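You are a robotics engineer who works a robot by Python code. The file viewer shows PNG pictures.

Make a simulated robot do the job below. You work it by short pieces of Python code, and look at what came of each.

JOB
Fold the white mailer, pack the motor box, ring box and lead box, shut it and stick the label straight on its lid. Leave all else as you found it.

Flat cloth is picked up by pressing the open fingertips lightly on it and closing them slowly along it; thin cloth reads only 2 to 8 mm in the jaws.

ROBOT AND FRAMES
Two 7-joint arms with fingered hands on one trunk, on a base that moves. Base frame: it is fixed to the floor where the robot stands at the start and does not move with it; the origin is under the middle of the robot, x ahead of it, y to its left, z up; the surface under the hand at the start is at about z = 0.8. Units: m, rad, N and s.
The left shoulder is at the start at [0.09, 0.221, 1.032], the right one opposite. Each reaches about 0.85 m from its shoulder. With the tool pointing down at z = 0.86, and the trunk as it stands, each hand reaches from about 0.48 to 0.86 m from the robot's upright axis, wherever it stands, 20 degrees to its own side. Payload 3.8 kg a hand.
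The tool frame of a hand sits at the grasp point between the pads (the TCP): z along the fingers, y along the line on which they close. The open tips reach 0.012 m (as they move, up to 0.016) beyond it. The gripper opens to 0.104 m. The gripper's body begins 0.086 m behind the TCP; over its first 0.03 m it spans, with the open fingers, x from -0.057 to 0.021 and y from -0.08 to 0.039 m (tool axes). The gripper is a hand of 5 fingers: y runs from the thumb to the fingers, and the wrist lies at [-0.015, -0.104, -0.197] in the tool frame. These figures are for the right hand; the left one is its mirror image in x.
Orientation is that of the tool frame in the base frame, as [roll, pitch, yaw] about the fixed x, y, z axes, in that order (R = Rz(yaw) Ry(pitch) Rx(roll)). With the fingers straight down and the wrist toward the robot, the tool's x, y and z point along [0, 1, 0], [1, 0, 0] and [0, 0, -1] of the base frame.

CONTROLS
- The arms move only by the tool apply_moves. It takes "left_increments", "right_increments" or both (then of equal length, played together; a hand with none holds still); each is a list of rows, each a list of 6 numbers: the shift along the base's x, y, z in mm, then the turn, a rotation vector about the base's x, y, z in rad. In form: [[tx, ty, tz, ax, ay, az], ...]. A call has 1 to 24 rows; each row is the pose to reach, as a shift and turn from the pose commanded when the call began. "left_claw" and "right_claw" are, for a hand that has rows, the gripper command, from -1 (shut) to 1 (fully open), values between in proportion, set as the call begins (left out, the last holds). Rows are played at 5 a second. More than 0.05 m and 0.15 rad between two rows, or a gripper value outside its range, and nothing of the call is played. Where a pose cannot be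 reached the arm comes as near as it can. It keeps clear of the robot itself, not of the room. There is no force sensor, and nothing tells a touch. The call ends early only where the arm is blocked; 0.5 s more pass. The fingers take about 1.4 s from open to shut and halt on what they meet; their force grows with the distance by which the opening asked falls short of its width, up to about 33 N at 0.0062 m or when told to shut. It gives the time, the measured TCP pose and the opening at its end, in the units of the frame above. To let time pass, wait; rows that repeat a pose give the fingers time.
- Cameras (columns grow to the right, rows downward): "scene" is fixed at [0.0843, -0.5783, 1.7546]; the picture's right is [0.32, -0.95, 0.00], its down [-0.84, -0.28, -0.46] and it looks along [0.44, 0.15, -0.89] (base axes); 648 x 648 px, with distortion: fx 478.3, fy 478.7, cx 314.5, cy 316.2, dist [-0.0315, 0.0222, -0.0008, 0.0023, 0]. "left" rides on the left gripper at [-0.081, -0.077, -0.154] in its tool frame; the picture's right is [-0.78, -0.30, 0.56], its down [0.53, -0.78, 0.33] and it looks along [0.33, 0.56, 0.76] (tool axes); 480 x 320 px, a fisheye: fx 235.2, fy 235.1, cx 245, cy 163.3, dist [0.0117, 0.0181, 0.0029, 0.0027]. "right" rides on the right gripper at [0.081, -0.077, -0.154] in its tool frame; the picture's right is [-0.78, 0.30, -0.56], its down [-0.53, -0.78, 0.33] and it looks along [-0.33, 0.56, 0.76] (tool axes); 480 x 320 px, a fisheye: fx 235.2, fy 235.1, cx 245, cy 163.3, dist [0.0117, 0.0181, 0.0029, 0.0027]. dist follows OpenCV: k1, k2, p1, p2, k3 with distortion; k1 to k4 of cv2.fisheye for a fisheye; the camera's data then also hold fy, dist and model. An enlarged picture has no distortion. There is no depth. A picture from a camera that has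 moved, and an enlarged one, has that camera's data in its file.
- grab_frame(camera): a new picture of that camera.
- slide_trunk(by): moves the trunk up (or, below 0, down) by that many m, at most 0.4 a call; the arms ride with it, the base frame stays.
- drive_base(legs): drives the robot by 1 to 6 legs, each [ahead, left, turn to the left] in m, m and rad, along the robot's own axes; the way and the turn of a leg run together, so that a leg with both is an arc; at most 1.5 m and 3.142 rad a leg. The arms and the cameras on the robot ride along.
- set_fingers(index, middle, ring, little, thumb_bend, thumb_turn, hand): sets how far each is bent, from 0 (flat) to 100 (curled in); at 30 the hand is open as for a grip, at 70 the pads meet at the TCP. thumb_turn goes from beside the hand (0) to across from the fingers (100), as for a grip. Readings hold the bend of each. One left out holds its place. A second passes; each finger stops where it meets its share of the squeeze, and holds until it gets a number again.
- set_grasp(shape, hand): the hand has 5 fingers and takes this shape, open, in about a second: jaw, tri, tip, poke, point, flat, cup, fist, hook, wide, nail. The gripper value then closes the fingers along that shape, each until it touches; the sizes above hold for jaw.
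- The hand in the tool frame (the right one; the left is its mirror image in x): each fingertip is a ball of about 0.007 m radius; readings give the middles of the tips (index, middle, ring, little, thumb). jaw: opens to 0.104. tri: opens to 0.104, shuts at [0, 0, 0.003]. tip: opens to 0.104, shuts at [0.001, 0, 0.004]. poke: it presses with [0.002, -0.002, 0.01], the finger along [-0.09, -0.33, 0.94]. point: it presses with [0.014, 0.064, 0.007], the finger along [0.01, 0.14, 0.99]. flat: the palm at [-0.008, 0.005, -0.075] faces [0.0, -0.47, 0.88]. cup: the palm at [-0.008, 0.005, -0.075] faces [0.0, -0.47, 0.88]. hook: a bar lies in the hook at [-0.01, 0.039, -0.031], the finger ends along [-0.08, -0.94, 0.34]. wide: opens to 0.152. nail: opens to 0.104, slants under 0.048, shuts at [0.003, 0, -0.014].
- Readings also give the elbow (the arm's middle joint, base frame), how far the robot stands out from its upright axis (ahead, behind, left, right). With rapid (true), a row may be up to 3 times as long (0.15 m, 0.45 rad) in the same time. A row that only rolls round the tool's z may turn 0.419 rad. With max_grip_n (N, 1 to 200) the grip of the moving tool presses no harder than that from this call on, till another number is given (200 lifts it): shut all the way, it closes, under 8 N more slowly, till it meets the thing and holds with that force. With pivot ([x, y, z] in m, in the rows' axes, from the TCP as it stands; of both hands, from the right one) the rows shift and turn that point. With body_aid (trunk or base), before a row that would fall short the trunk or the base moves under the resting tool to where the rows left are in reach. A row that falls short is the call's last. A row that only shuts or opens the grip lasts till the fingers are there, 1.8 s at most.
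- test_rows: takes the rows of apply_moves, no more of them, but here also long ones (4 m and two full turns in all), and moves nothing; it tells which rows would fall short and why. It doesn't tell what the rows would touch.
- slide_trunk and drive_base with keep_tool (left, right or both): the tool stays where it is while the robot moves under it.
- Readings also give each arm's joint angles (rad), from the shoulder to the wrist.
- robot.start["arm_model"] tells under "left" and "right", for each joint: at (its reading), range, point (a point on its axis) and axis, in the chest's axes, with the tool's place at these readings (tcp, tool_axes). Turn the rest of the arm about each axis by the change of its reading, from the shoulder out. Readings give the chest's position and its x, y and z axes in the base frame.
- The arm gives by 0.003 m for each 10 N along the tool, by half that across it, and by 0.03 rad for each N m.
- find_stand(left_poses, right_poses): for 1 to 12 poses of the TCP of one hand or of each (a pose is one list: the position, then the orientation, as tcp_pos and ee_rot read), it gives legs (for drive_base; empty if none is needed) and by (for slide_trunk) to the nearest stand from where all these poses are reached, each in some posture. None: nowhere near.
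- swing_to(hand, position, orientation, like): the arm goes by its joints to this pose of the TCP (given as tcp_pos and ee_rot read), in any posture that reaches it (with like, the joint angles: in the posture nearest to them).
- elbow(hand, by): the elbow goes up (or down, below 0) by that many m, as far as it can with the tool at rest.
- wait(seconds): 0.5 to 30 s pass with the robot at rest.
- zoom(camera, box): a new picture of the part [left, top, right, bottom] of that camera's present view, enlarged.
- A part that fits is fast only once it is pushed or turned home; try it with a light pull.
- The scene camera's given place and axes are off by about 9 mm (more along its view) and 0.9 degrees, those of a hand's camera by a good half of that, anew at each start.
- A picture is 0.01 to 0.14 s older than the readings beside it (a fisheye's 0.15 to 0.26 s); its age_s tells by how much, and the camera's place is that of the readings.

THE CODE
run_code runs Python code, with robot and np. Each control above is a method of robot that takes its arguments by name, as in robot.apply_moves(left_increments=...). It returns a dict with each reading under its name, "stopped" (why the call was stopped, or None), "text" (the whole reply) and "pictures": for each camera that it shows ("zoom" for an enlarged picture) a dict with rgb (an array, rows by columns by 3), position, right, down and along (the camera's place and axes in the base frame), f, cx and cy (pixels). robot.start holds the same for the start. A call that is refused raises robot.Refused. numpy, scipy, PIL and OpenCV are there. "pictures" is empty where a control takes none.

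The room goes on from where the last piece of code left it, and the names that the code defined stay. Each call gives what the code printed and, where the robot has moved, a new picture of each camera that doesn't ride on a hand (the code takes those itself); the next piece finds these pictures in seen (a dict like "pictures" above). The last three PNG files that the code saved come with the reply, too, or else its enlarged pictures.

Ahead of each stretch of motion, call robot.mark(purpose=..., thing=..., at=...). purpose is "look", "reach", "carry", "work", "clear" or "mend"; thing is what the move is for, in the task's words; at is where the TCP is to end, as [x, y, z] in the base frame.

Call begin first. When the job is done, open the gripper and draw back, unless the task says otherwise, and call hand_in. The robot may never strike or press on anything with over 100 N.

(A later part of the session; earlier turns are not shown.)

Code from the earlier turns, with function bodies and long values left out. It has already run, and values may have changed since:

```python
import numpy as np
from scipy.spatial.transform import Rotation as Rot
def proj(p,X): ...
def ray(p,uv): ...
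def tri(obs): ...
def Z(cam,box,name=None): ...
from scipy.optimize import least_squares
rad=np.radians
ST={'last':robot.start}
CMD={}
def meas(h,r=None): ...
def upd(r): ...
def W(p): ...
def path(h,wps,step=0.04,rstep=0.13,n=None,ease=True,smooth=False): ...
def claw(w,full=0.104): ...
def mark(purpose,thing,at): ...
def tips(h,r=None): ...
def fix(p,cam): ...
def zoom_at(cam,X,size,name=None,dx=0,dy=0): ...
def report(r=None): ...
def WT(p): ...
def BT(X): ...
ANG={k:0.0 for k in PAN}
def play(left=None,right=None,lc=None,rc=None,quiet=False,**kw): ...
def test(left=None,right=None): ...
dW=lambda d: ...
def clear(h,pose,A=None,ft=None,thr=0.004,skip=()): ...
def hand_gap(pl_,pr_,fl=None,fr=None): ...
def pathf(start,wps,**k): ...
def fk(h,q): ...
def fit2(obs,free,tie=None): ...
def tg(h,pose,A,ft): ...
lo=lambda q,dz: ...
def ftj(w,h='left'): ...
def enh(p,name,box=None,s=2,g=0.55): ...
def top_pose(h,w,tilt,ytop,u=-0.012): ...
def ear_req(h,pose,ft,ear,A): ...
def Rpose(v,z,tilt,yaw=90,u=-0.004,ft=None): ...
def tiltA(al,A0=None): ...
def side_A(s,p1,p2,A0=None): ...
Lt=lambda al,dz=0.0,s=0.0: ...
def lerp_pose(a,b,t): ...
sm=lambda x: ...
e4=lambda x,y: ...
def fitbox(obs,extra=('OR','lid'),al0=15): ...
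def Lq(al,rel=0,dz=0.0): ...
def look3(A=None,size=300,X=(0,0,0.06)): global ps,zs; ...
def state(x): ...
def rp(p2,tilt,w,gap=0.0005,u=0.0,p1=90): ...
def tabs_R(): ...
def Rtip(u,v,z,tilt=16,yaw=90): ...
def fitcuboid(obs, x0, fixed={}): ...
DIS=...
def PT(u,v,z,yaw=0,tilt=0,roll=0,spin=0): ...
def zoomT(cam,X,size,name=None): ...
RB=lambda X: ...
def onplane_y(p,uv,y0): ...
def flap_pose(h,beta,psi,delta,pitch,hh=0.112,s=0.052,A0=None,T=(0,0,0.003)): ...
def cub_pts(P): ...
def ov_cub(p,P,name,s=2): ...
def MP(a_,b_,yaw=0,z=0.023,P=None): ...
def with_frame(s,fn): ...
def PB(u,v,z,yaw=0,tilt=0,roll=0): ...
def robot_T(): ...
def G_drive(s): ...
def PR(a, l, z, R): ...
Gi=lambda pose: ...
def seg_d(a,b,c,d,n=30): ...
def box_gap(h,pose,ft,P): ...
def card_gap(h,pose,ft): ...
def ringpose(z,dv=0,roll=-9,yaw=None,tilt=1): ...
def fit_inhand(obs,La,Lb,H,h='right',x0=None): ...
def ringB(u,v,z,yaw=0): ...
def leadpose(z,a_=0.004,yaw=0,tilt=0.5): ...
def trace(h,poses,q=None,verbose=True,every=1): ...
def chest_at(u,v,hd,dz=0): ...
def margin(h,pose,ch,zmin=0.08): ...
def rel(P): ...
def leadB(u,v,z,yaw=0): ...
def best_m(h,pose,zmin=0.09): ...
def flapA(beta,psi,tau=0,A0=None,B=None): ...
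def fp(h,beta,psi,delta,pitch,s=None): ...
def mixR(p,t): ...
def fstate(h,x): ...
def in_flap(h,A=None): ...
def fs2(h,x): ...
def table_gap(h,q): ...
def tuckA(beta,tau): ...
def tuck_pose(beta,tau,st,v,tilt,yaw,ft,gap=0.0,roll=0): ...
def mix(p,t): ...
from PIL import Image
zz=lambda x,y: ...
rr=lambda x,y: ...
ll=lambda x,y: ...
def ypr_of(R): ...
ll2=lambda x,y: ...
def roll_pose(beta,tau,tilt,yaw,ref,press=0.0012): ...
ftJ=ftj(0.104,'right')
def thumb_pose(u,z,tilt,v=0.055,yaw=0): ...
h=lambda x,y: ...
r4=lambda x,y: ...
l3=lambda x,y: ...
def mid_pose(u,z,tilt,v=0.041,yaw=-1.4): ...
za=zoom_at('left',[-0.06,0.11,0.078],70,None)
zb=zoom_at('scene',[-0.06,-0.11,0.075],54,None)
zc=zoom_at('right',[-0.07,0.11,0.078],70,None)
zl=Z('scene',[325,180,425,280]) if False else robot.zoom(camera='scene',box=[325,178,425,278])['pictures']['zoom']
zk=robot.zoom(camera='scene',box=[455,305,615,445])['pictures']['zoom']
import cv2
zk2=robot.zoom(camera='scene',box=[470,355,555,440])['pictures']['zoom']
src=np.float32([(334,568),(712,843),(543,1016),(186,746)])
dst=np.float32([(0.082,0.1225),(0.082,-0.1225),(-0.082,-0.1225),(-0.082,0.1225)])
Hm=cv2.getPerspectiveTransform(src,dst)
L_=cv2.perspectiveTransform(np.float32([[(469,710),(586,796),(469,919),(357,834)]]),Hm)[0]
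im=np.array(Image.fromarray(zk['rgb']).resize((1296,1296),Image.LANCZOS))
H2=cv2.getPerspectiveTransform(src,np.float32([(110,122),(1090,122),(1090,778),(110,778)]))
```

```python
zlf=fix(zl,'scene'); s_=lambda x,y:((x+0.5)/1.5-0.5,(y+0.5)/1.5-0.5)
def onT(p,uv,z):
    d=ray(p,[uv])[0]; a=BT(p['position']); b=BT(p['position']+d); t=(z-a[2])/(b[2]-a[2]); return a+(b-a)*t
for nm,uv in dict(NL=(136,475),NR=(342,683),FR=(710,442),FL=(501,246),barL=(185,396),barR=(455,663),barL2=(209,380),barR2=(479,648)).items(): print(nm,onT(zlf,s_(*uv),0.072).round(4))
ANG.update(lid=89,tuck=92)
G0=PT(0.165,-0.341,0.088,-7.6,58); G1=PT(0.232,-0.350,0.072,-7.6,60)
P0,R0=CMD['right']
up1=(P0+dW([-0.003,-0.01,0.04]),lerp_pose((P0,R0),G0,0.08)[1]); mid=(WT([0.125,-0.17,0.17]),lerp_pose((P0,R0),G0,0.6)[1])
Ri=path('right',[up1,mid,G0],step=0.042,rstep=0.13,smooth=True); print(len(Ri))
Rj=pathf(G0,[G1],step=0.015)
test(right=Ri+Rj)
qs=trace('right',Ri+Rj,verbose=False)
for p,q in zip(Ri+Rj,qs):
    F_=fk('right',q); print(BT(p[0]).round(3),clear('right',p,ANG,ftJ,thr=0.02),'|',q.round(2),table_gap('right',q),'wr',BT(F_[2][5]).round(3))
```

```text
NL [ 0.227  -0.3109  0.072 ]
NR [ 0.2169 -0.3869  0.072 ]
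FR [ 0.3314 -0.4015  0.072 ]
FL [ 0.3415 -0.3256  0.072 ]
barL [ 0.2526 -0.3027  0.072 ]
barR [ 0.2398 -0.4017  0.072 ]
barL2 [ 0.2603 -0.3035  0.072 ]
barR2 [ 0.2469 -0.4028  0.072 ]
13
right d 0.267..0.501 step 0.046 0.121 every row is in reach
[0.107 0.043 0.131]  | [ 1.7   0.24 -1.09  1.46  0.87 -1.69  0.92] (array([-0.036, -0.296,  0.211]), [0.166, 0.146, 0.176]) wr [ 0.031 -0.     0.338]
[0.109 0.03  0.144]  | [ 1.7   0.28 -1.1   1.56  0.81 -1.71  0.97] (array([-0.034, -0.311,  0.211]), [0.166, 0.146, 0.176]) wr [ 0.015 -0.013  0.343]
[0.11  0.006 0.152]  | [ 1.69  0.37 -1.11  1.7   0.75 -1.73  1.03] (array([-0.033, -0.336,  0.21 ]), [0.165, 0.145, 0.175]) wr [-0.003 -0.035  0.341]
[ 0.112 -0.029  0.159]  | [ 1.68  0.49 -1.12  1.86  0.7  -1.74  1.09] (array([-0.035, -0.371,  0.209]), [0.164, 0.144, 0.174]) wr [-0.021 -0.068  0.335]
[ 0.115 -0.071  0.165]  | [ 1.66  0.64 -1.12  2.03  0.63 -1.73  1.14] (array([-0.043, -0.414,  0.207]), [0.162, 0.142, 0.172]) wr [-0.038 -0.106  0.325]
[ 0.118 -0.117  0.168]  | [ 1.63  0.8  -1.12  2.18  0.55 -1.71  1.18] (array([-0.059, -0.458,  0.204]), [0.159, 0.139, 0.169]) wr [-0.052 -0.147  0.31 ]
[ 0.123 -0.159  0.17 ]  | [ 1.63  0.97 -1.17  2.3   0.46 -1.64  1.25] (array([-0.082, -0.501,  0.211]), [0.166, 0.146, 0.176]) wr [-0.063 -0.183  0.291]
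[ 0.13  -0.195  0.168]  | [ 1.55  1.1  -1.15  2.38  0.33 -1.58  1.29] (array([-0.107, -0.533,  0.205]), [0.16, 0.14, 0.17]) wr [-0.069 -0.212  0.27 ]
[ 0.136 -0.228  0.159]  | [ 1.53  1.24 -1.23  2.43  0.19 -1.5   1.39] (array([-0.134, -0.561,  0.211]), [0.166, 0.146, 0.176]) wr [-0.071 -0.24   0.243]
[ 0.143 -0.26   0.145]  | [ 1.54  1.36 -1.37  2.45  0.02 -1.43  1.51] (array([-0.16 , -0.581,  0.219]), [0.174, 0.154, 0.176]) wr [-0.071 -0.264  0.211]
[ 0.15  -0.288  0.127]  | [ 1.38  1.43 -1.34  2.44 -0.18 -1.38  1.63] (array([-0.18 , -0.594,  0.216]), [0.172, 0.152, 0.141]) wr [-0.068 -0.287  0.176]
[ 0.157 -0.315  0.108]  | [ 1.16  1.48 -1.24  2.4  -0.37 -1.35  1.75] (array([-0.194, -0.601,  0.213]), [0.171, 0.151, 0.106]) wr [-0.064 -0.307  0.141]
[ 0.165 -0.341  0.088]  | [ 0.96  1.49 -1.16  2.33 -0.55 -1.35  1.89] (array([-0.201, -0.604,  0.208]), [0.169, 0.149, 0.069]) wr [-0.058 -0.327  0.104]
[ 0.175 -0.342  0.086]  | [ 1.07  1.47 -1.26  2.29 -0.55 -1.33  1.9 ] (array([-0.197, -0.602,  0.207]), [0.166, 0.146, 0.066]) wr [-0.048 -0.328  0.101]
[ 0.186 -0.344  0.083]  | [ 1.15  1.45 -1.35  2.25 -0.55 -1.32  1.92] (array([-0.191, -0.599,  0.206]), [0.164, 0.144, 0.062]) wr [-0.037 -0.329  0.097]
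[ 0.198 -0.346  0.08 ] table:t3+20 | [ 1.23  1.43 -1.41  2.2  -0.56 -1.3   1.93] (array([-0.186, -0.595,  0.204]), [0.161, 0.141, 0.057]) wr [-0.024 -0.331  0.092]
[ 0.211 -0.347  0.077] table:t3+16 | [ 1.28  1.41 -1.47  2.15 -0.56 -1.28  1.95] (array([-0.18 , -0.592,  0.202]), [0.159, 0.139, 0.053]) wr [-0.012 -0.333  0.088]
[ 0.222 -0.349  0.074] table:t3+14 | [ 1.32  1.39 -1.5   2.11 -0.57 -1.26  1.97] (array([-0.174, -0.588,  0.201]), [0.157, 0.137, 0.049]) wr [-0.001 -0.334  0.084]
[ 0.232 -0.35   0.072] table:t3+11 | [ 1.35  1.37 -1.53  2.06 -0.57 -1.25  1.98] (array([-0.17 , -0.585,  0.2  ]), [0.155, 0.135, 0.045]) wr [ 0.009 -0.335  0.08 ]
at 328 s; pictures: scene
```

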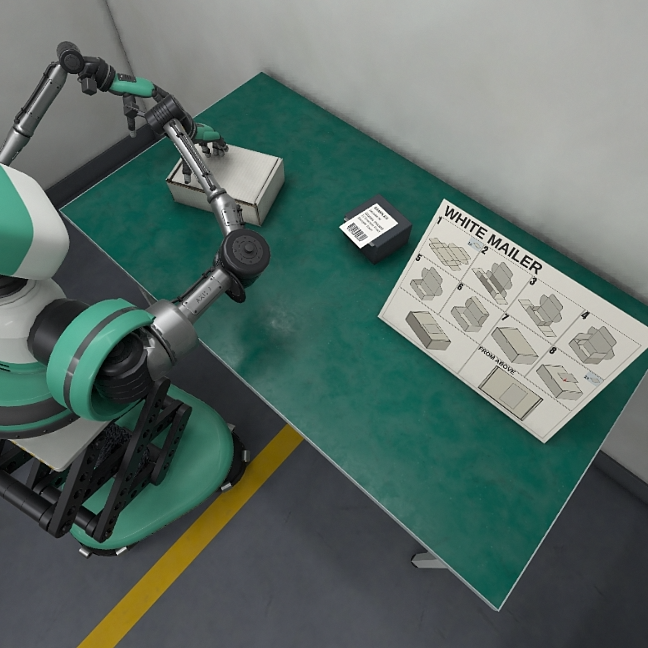

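```python
G0=PT(0.172,-0.342,0.090,-7.6,58)
mid=(WT([0.15,-0.17,0.172]),lerp_pose((P0,R0),G0,0.6)[1])
Ri=path('right',[up1,mid,G0],step=0.042,rstep=0.13,smooth=True); test(right=Ri)
print([clear('right',p,ANG,ftJ,thr=0.012) for p in Ri],[hand_gap(CMD['left'],p,fr=ftJ) for p in Ri[:3]],box_gap('right',G0,ftJ,DIS),card_gap('right',G0,ftJ))
mark('reach','label',G0[0])
play(right=Ri,quiet=True)
r=upd(robot.set_grasp(shape='tri',hand='right')); report(); print(r['right_bend'],r['right_fingertips'])
look3(size=150,X=(0,0,0.06))
```

```text
right d 0.285..0.501 step 0.046 0.120 every row is in reach
['', '', '', '', '', '', '', '', '', '', '', '', ''] ['cam-cam 46', 'cam-cam 57', 'cam-cam 77'] m3+74 l3+122
left tcp [0.032  0.2006 0.1313] err mm [2.  0.6 1.3] rot [-0.001 -0.001 -0.002] w 0.1037 q [ 1.39  0.66 -0.59  1.43  1.34 -1.44 -0.13] elb [-0.27  0.45  0.15]
right tcp [-0.1347 -0.3296  0.0897] err mm [-1.8 -0.2  0.4] rot [-0.003  0.001  0.002] w 0.096 q [ 1.13  1.5  -1.32  2.33 -0.53 -1.34  1.9 ] elb [-0.58 -0.41  0.21]
[31.0, 30.0, 93.0, 92.0, 34.0, 97.0] [[0.0074, 0.0577, 0.0031], [-0.0089, 0.0597, 0.0044], [-0.0256, -0.0072, -0.0512], [-0.0376, -0.0084, -0.0553], [-0.0003, -0.0598, 0.0018]]
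at 335 s; pictures: scene, l.png, r.png, zs.png
```

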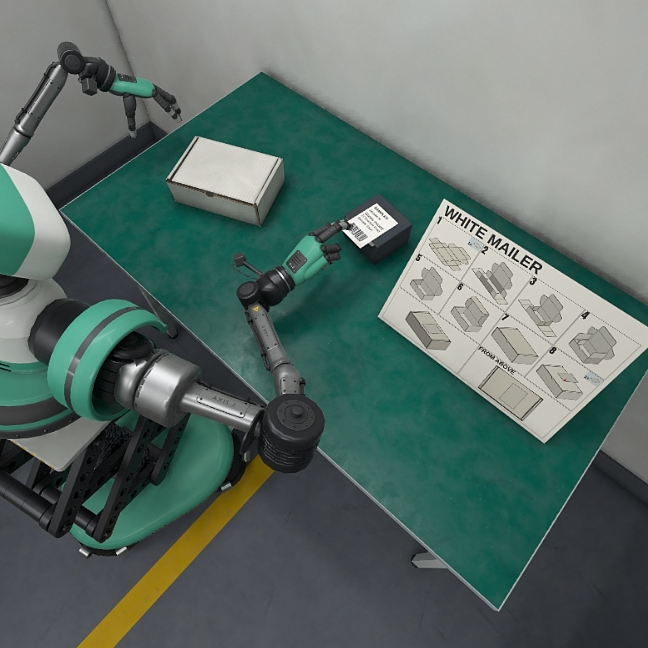

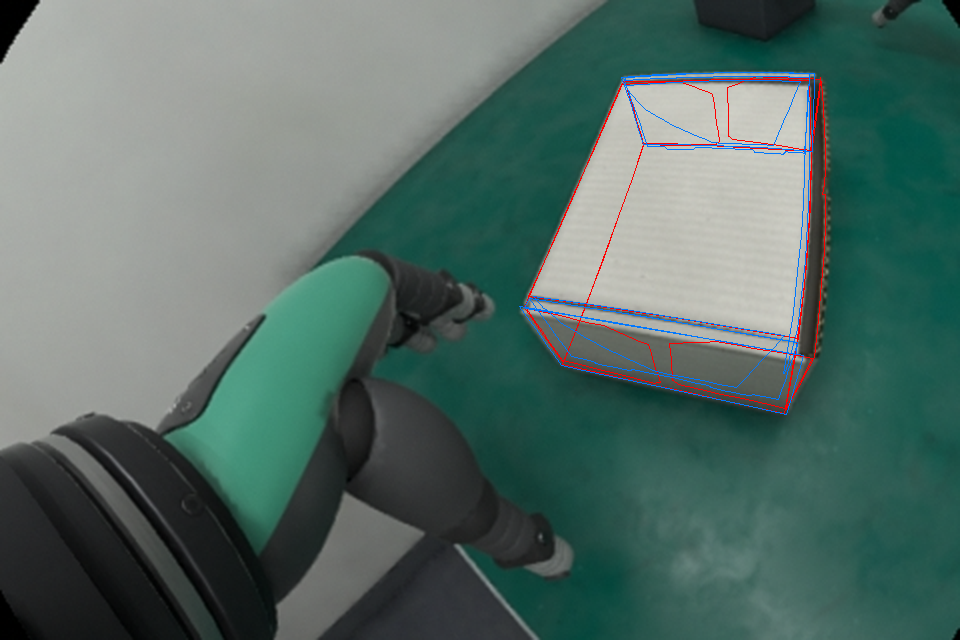

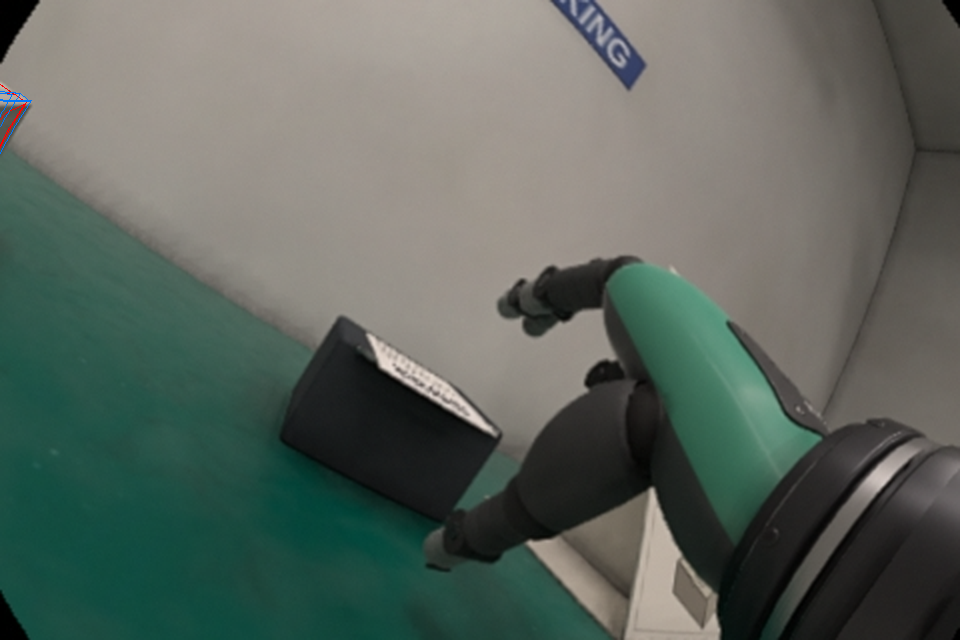

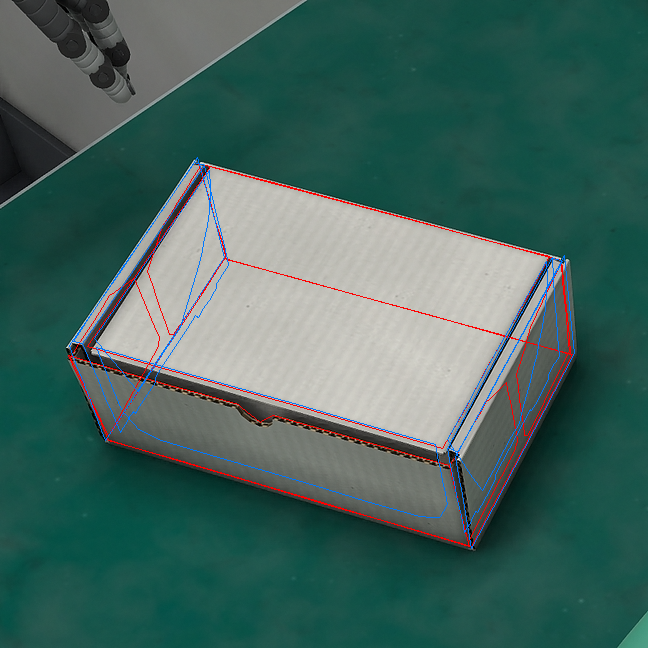

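```python
zr=zoomT('right',[0.24,-0.35,0.07],100,None); Image.fromarray(zr['rgb']).resize((1200,1200),Image.LANCZOS).save('r.png'); print(zr['rgb'].shape)
for X in ([0.227,-0.3109,0.072],[0.2169,-0.3869,0.072],[0.3314,-0.4015,0.072],[0.3415,-0.3256,0.072]): print((proj(zr,WT(X))+0.5)*1200/zr['rgb'].shape[1]-0.5)
```

```text
(480, 480, 3)
[350.9327 404.9206]
[1013.7017  797.2213]
[738.5937 493.772 ]
[266.5324 203.6137]
at 337 s; pictures: r.png
```

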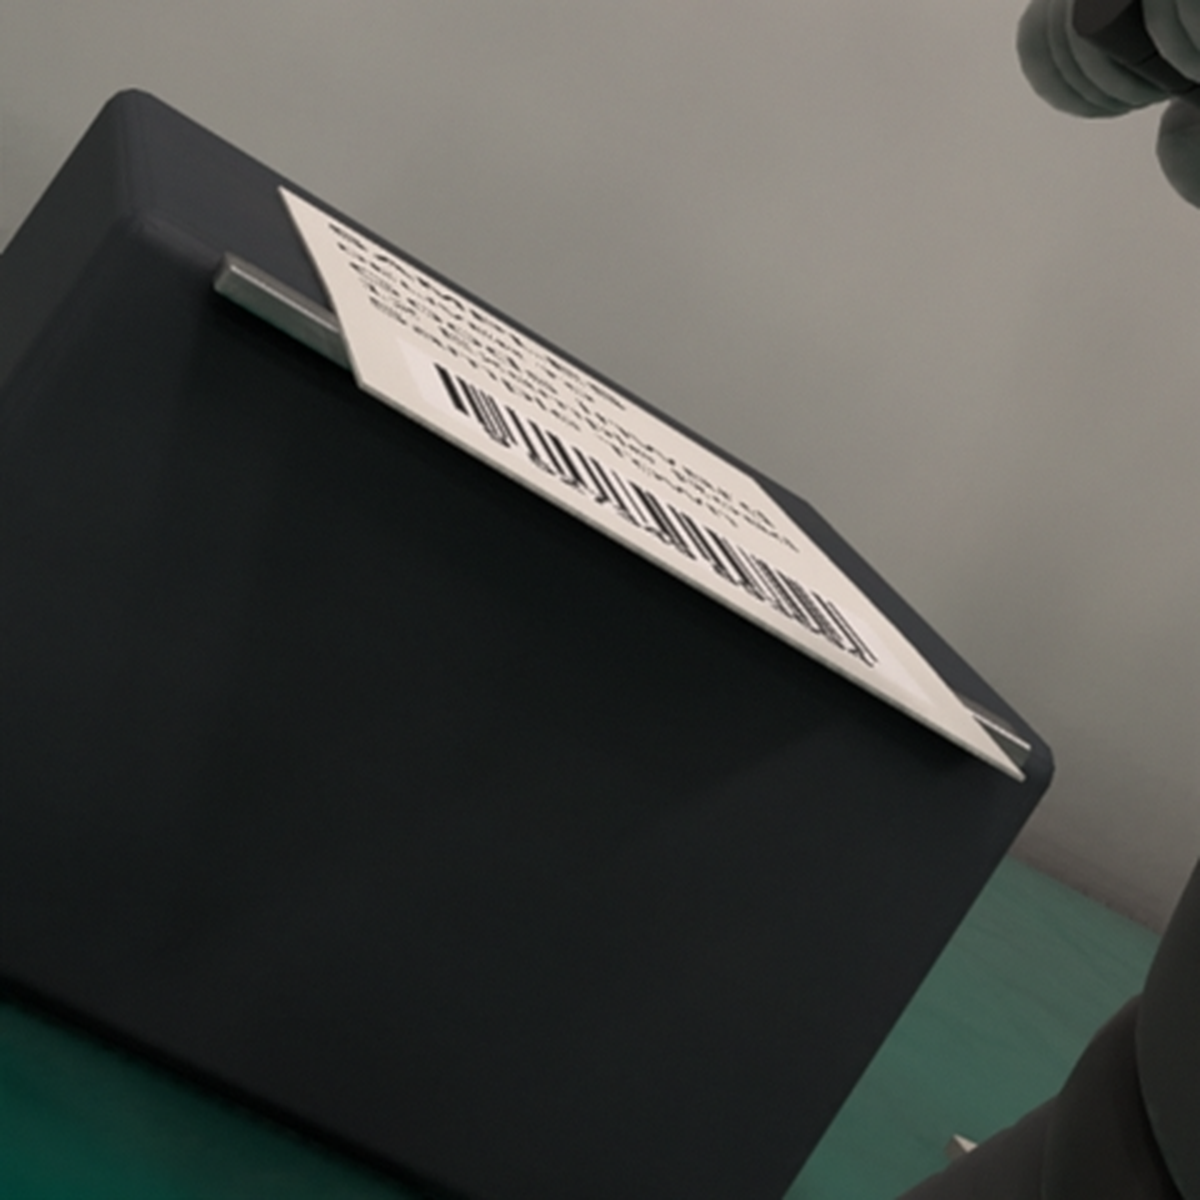

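```python
q_=lambda x,y:((x+0.5)/2.5-0.5,(y+0.5)/2.5-0.5)
LC={}
for nm,a,b in (('NL',(136,475),(361,384)),('NR',(342,683),(1024,777)),('FR',(710,442),(750,476)),('FL',(501,246),(279,187)),('barL',(185,396),(231,265)),('barR',(455,663),(1030,747))):
    X,e=tri([(zlf,np.array(s_(*a))),(zr,np.array(q_(*b)))]); LC[nm]=BT(X); print(nm,BT(X).round(4),e)
nm_=(LC['NL']+LC['NR'])/2; fm_=(LC['FL']+LC['FR'])/2; ax=(fm_-nm_); print(nm_,np.linalg.norm(ax),np.degrees(np.arctan2(ax[1],ax[0])),np.linalg.norm(LC['NL']-LC['NR']),((LC['barL']+LC['barR'])/2-nm_)@ax/np.linalg.norm(ax))
r=upd(robot.wait(seconds=0.5)) if False else None
```

```text
NL [ 0.2265 -0.311   0.0736] [array([-0.4, -1.8]), array([0.9, 3.1])]
NR [ 0.2165 -0.3871  0.0737] [array([ 0. , -1.9]), array([0.9, 2.9])]
FR [ 0.3304 -0.4017  0.0744] [array([-0.3, -2.3]), array([0.7, 2.5])]
FL [ 0.3403 -0.326   0.0743] [array([-0.5, -1.7]), array([0.7, 2.1])]
barL [ 0.2523 -0.3026  0.0735] [array([-0.7, -2.3]), array([1.2, 3.7])]
barR [ 0.2394 -0.4018  0.0736] [array([ 0. , -1.6]), array([0.7, 2.4])]
[ 0.2215 -0.349   0.0737] 0.11477554506677683 -7.413838405075805 0.07670516143489409 0.024491594126915442
at 337 s; pictures: none, as the robot has not moved
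```

```python
axu=np.array([np.cos(rad(-7.5)),np.sin(rad(-7.5)),0])
def GL(s,dz,tilt=60): X=nm_+axu*s; return PT(X[0],X[1],0.0737+dz,-7.5,tilt)
G1=GL(0.0135+0.001,0.002)
Rj=path('right',[GL(-0.018,0.004,59.5),G1],step=0.012,smooth=True); print(len(Rj)); test(right=Rj)
ft30=ftj(0.03,'right'); print(box_gap('right',G1,ft30,DIS))
mark('reach','label',G1[0])
play(right=Rj,rc=claw(0.03))
r=ST['last']; print(r['right_bend'],r['right_fingertips']); print((BT(W(tips('right')))-nm_).round(4))
zr=zoomT('right',[0.235,-0.35,0.072],130,'r.png'); zs=zoomT('scene',[0.25,-0.35,0.072],90,'zs.png')
```

```text
7
right d 0.312..0.370 step 0.010 0.008 every row is in reach
i3+13
left tcp [0.032  0.2006 0.1312] err mm [2.  0.6 1.2] rot [-0.001 -0.001 -0.002] w 0.1037 q [ 1.39  0.66 -0.59  1.43  1.34 -1.44 -0.13] elb [-0.27  0.45  0.15]
right tcp [-0.0803 -0.3646  0.0743] err mm [-1.5 -0.2 -0.7] rot [-0.004  0.002 -0.   ] w 0.029 q [ 1.14  1.38 -1.29  2.07 -0.58 -1.21  1.94] elb [-0.55 -0.41  0.19]
[59.0, 59.0, 95.0, 96.0, 59.0, 100.0] [[0.0075, 0.0218, 0.0038], [-0.0089, 0.0218, 0.0035], [-0.0255, -0.0067, -0.0547], [-0.0363, -0.0082, -0.0605], [0.0002, -0.0214, 0.0029]]
[[ 0.0281  0.0029  0.0182]
 [ 0.0257 -0.0133  0.0185]
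 [-0.0405 -0.0213  0.0229]
 [-0.0477 -0.0312  0.0246]
 [ 0.005  -0.0016 -0.0187]]
at 341 s; pictures: scene, r.png, zs.png
```

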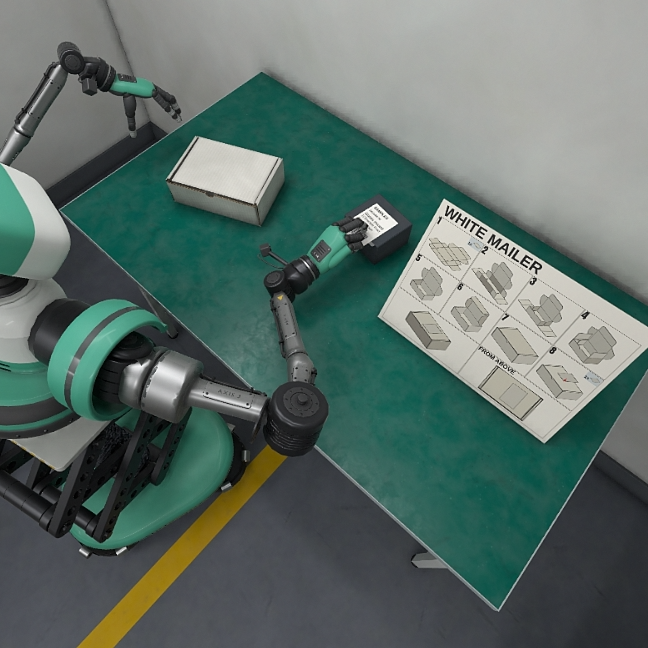

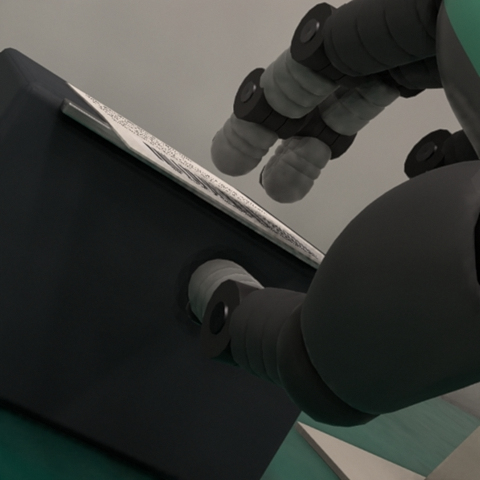

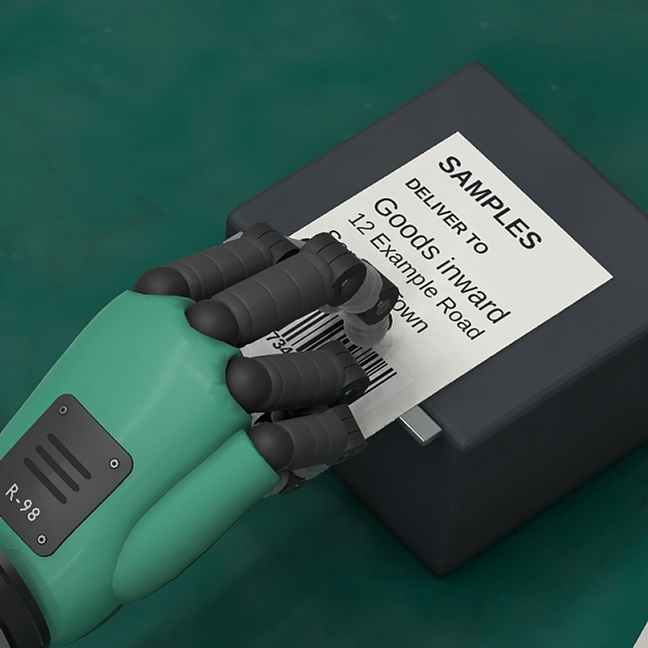

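```python
play(right=[G1],rc=-1.0,max_grip_n=8)
r=ST['last']; print(r['right_bend'],r['right_fingertips']); print((BT(W(tips('right')))-nm_).round(4))
zr=zoomT('right',[0.235,-0.35,0.072],130,'r.png'); zs=zoomT('scene',[0.25,-0.35,0.072],90,'zs.png')
```

```text
left tcp [0.0316 0.2008 0.1314] err mm [1.6 0.8 1.4] rot [-0.001 -0.001 -0.002] w 0.1037 q [ 1.38  0.66 -0.59  1.43  1.34 -1.44 -0.13] elb [-0.27  0.45  0.15]
right tcp [-0.0796 -0.3657  0.0759] err mm [-0.9 -1.3  0.9] rot [-0.006  0.001 -0.001] w 0.0046 q [ 1.14  1.38 -1.28  2.07 -0.58 -1.21  1.94] elb [-0.55 -0.41  0.19]
[67.0, 67.0, 97.0, 98.0, 73.0, 100.0] [[0.0085, 0.0104, 0.0035], [-0.0074, 0.011, 0.0039], [-0.0249, -0.0081, -0.0576], [-0.0364, -0.0076, -0.0659], [0.0005, -0.0051, 0.0027]]
[[ 0.0234  0.0039  0.0101]
 [ 0.0219 -0.0119  0.0105]
 [-0.0427 -0.0209  0.0247]
 [-0.0511 -0.0314  0.0293]
 [ 0.014  -0.003  -0.0029]]
at 343 s; pictures: scene, r.png, zs.png
```

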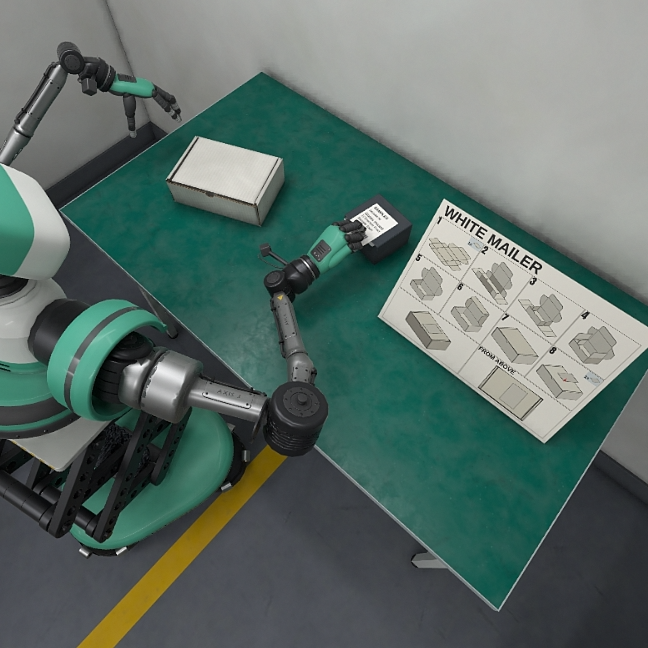

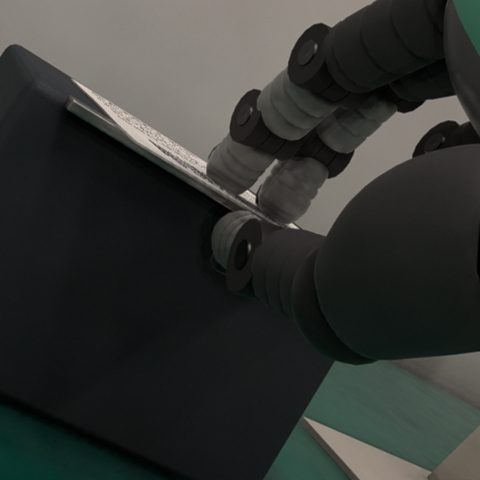

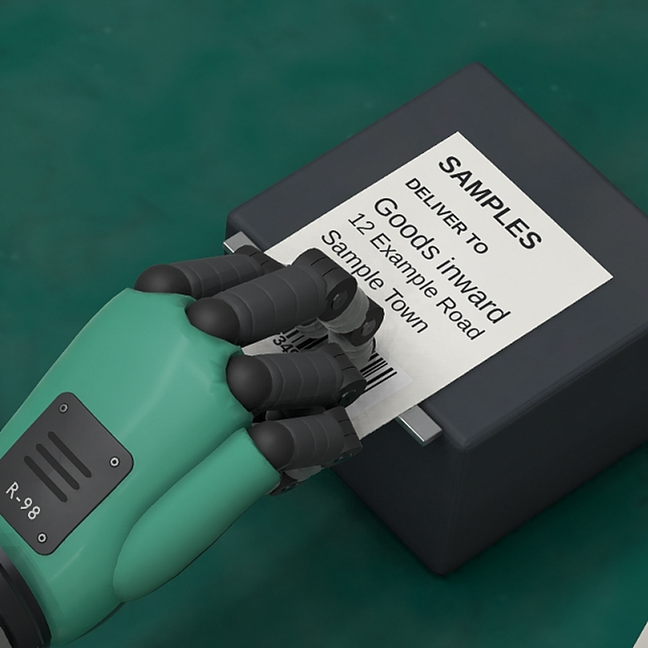

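```python
G2=GL(0.0145-0.008,0.022,63)
mark('carry','label',G2[0])
play(right=path('right',[GL(0.013,0.008,61),G2],n=4,ease=False))
r=ST['last']; print(r['right_bend'],r['right_fingertips']); print((BT(W(tips('right')))-nm_).round(4))
zr=zoomT('right',[0.245,-0.35,0.08],150,'r.png'); zs=zoomT('scene',[0.25,-0.35,0.072],90,'zs.png')
```

```text
left tcp [0.0322 0.2005 0.1311] err mm [2.2 0.5 1.1] rot [-0.001 -0.001 -0.002] w 0.1037 q [ 1.39  0.66 -0.59  1.43  1.34 -1.44 -0.13] elb [-0.27  0.45  0.15]
right tcp [-0.0853 -0.359   0.0944] err mm [ 0.2  1.1 -0.6] rot [-0.002 -0.003 -0.001] w 0.0012 q [ 1.14  1.4  -1.27  2.11 -0.62 -1.25  1.94] elb [-0.56 -0.41  0.19]
[70.0, 70.0, 100.0, 100.0, 70.0, 100.0] [[0.0092, 0.0061, 0.0032], [-0.009, 0.0089, 0.0032], [-0.0252, -0.0045, -0.0657], [-0.0367, -0.0063, -0.0708], [-0.0001, -0.0039, 0.0027]]
[[ 0.0129  0.0086  0.0254]
 [ 0.0118 -0.0096  0.0279]
 [-0.0573 -0.0167  0.047 ]
 [-0.0641 -0.0274  0.0477]
 [ 0.0068  0.0001  0.0167]]
at 345 s; pictures: scene, r.png, zs.png
```

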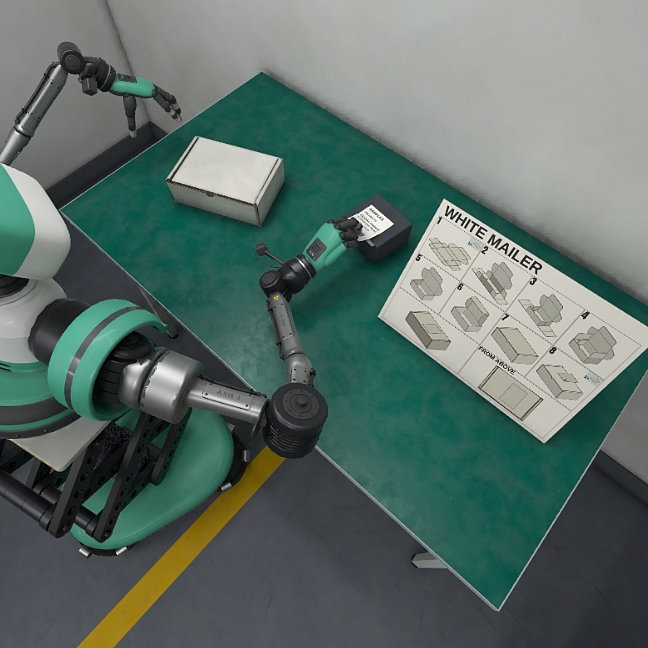

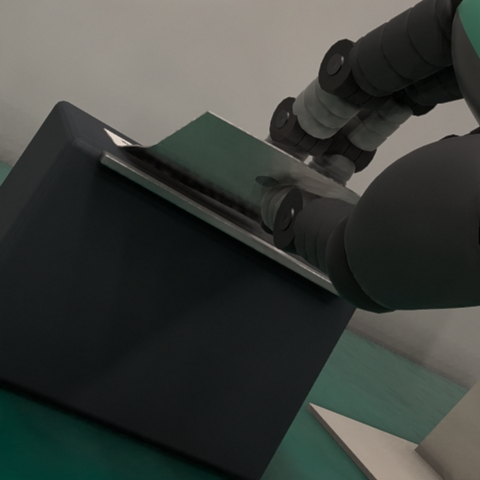

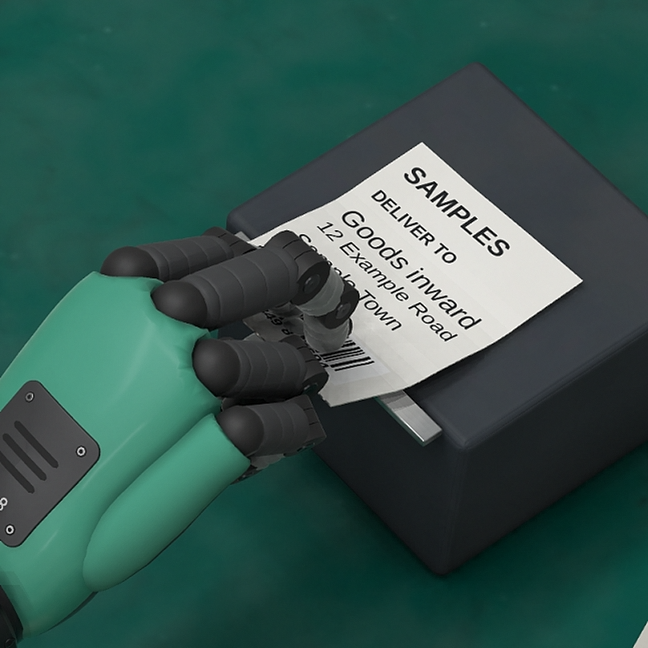

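```python
G3=PT(0.20,-0.325,0.165,-4,76)
Rk=path('right',[GL(0.002,0.05,68),G3],step=0.016,rstep=0.06,smooth=True); print(len(Rk)); test(right=Rk)
mark('carry','label',G3[0])
play(right=Rk)
r=ST['last']; print(r['right_bend'],r['right_fingertips'])
zr=zoomT('right',[0.235,-0.325,0.15],170,None); zs=zoomT('scene',[0.23,-0.33,0.14],100,None); 
Image.fromarray(zr['rgb']).resize((960,960),Image.LANCZOS).save('r.png'); Image.fromarray(zs['rgb']).resize((972,972),Image.LANCZOS).save('zs.png')
zl_=zoomT('left',[0.23,-0.33,0.14],90,'l.png')
```

```text
6
right d 0.331..0.356 step 0.015 0.043 every row is in reach
left tcp [0.0304 0.1995 0.1308] err mm [ 0.4 -0.5  0.8] rot [-0.007  0.001  0.001] w 0.1037 q [ 1.38  0.66 -0.59  1.42  1.34 -1.44 -0.14] elb [-0.27  0.45  0.15]
right tcp [-0.1012 -0.3239  0.1639] err mm [-0.8  1.8 -0.4] rot [-0.002 -0.    -0.003] w 0.0002 q [ 1.22  1.43 -1.34  2.22 -0.81 -1.33  1.96] elb [-0.56 -0.41  0.2 ]
[70.0, 70.0, 100.0, 100.0, 70.0, 100.0] [[0.0092, 0.0061, 0.0032], [-0.0082, 0.0076, 0.0028], [-0.0246, -0.0038, -0.0659], [-0.0367, -0.0063, -0.0708], [-0.0001, -0.0039, 0.0027]]
at 347 s; pictures: scene, r.png, zs.png, l.png
```

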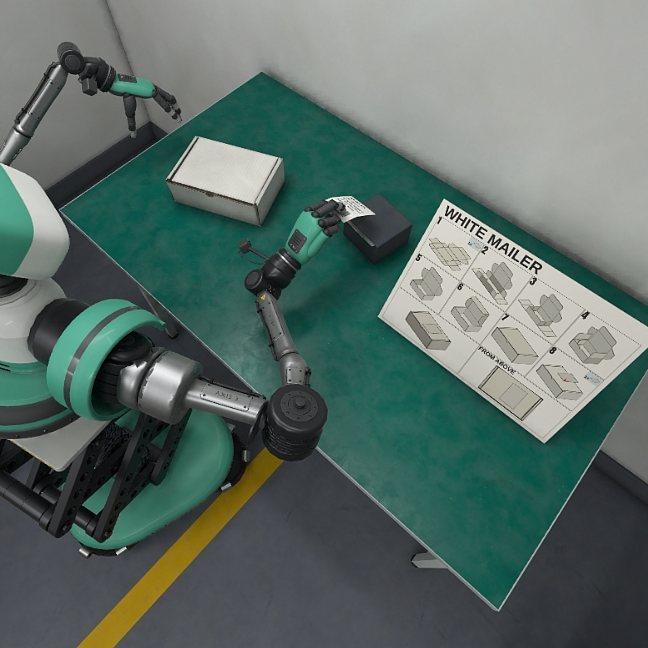

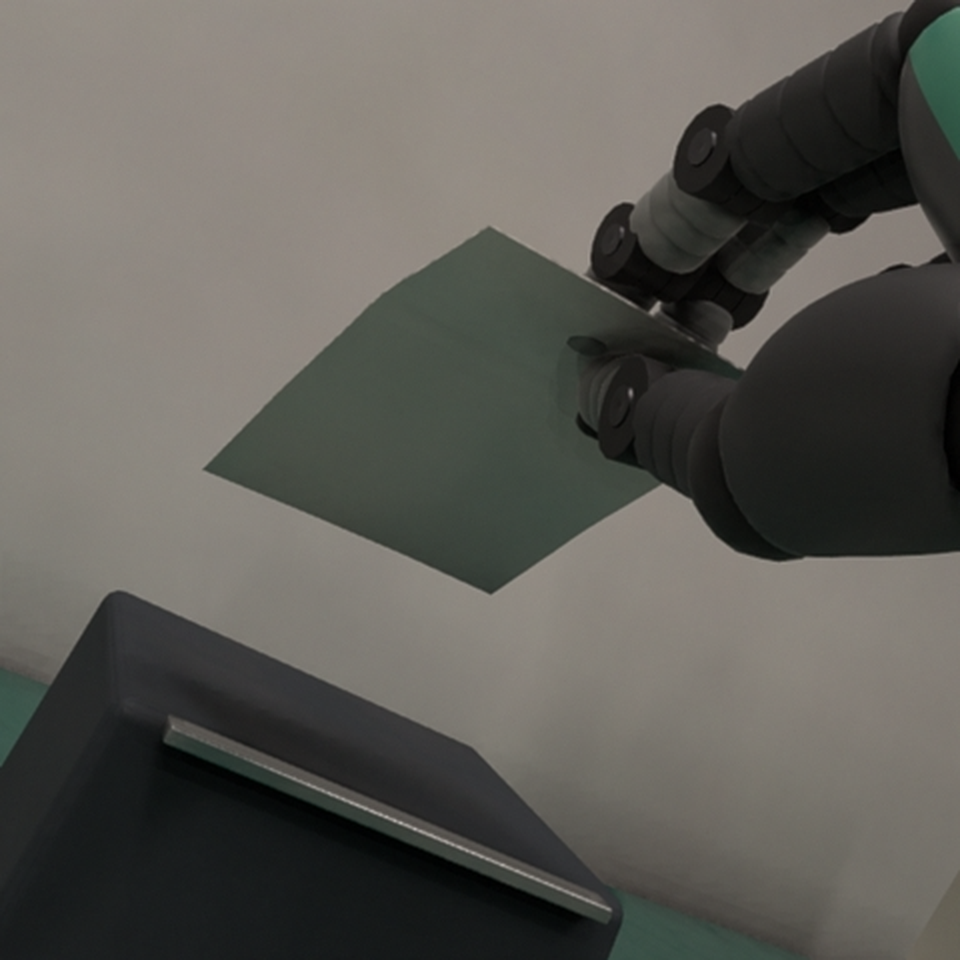

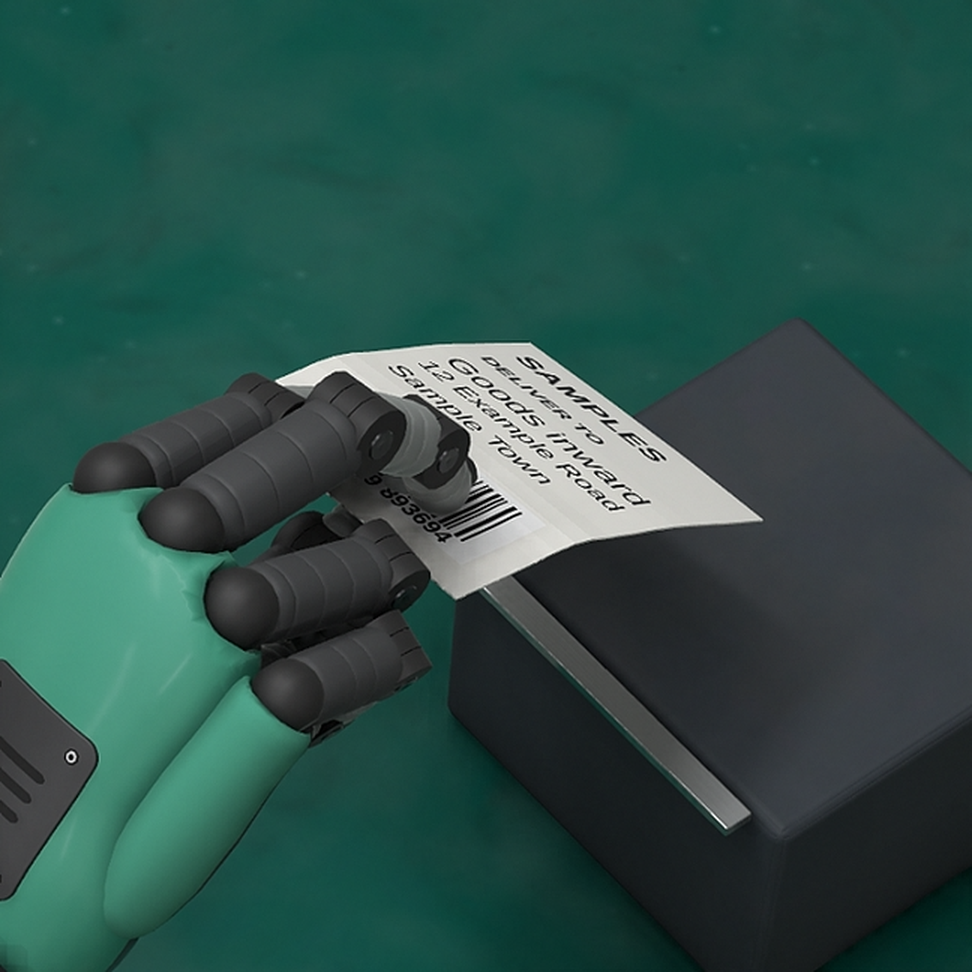

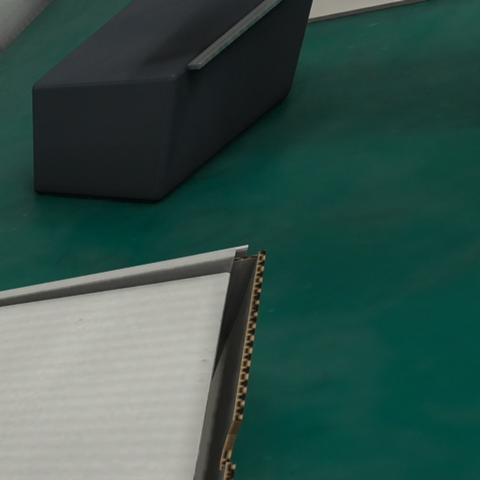

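```python
a_=lambda x,y:np.array(((x+0.5)/1.5-0.5,(y+0.5)/1.5-0.5)); b_=lambda x,y:np.array(((x+0.5)/2-0.5,(y+0.5)/2-0.5))
P,R=meas('right'); LH={}
for nm,a,b in (('FL',(531,343),(203,468)),('FR',(762,521),(491,594)),('H1L',(334,356),(381,297))):
    X,e=tri([(zs,a_(*a)),(zr,b_(*b))]); LH[nm]=R.T@(X-P); print(nm,BT(X).round(4),'tool',LH[nm].round(4),e)
print(np.linalg.norm(LH['FL']-LH['FR']),np.linalg.norm(LH['FL']-LH['H1L']))
# model: first segment rigid in the pinch, then two hinges
def lab_pts(x,n=3):
    Rl=Rot.from_rotvec(x[3:6]).as_matrix(); L=0.1155/3; w=0.0383; c=np.array(x[:3]); out=[]; a=0
    for k in range(4):
        out.append((c+Rl@[w,0,0],c+Rl@[-w,0,0]))
        if k<3:
            a+= (0,x[6],x[7])[k]; c=c+Rl@[0,-np.sin(a)*L,np.cos(a)*L]
    return np.array(out)
def fit_label(obs,x0,P,R):
    def f(x):
        Q=lab_pts(x); res=[]
        for p,uv,k,sd in obs:
            X=P+R@Q[k,sd]; d=ray(p,[uv])[0]; y=X-p['position']; res+=list((y-d*(y@d))*1000)
        return np.r_[res,(x[7]-x0[7])*2]
    s=least_squares(f,x0); print('fit',s.x[:3].round(4),np.degrees(s.x[3:]).round(1),'res',np.linalg.norm(s.fun[:-1].reshape(-1,3),axis=1).round(1)); return s.x
obsL=[(zs,a_(531,343),3,0),(zs,a_(762,521),3,1),(zs,a_(334,356),1,0),(zs,a_(584,543),1,1),(zs,a_(456,599),0,1),(zr,b_(203,468),3,0),(zr,b_(491,594),3,1),(zr,b_(381,297),1,0),(zr,b_(490,226),0,0)]
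XL=fit_label(obsL,[0,0,-0.014,0,0,0,0.4,0.1],P,R)
print(lab_pts(XL).round(4)); print(BT(lab_pts(XL).reshape(-1,3)@R.T+P).round(4))
```

```text
FL [ 0.2879 -0.2898  0.113 ] tool [ 0.0404 -0.0291  0.0965] [array([-1.6, -4.2]), array([1.4, 3.6])]
FR [ 0.2845 -0.3661  0.1159] tool [-0.036  -0.0259  0.098 ] [array([-0.7, -4.3]), array([1.2, 3.2])]
H1L [ 0.2241 -0.285   0.1547] tool [ 0.0404 -0.0041  0.0245] [array([-1.5, -3.2]), array([1.3, 3.2])]
0.07647761180130071 0.07626354978841873
fit [ 0.0008  0.0006 -0.0125] [ 4.6  1.1 -1.9  4.4 20.4] res [2.  1.3 1.2 2.  1.1 1.4 1.8 1.6 1.6]
[[[ 0.0391 -0.0006 -0.0133]
  [-0.0374  0.0019 -0.0117]]

 [[ 0.0398 -0.0037  0.025 ]
  [-0.0367 -0.0013  0.0266]]

 [[ 0.0404 -0.0098  0.063 ]
  [-0.0361 -0.0074  0.0647]]

 [[ 0.0405 -0.0287  0.0966]
  [-0.036  -0.0263  0.0982]]]
[[ 0.1883 -0.2837  0.1671]
 [ 0.1849 -0.3602  0.1693]
 [ 0.2247 -0.2857  0.1548]
 [ 0.2213 -0.3622  0.157 ]
 [ 0.2601 -0.2877  0.1398]
 [ 0.2567 -0.3642  0.1419]
 [ 0.288  -0.2897  0.1133]
 [ 0.2846 -0.3662  0.1155]]
at 347 s; pictures: none, as the robot has not moved
```

```python
zs0=zoom_at('scene',[0,0,0.06],130,None); zl0=zoom_at('left',[0,0.02,0.06],200,None)
Image.fromarray(zs0['rgb']).resize((1296,1296),Image.LANCZOS).save('zs.png'); Image.fromarray(zl0['rgb']).resize((1200,1200),Image.LANCZOS).save('l.png')
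```

```text
at 347 s; pictures: zs.png, l.png
```

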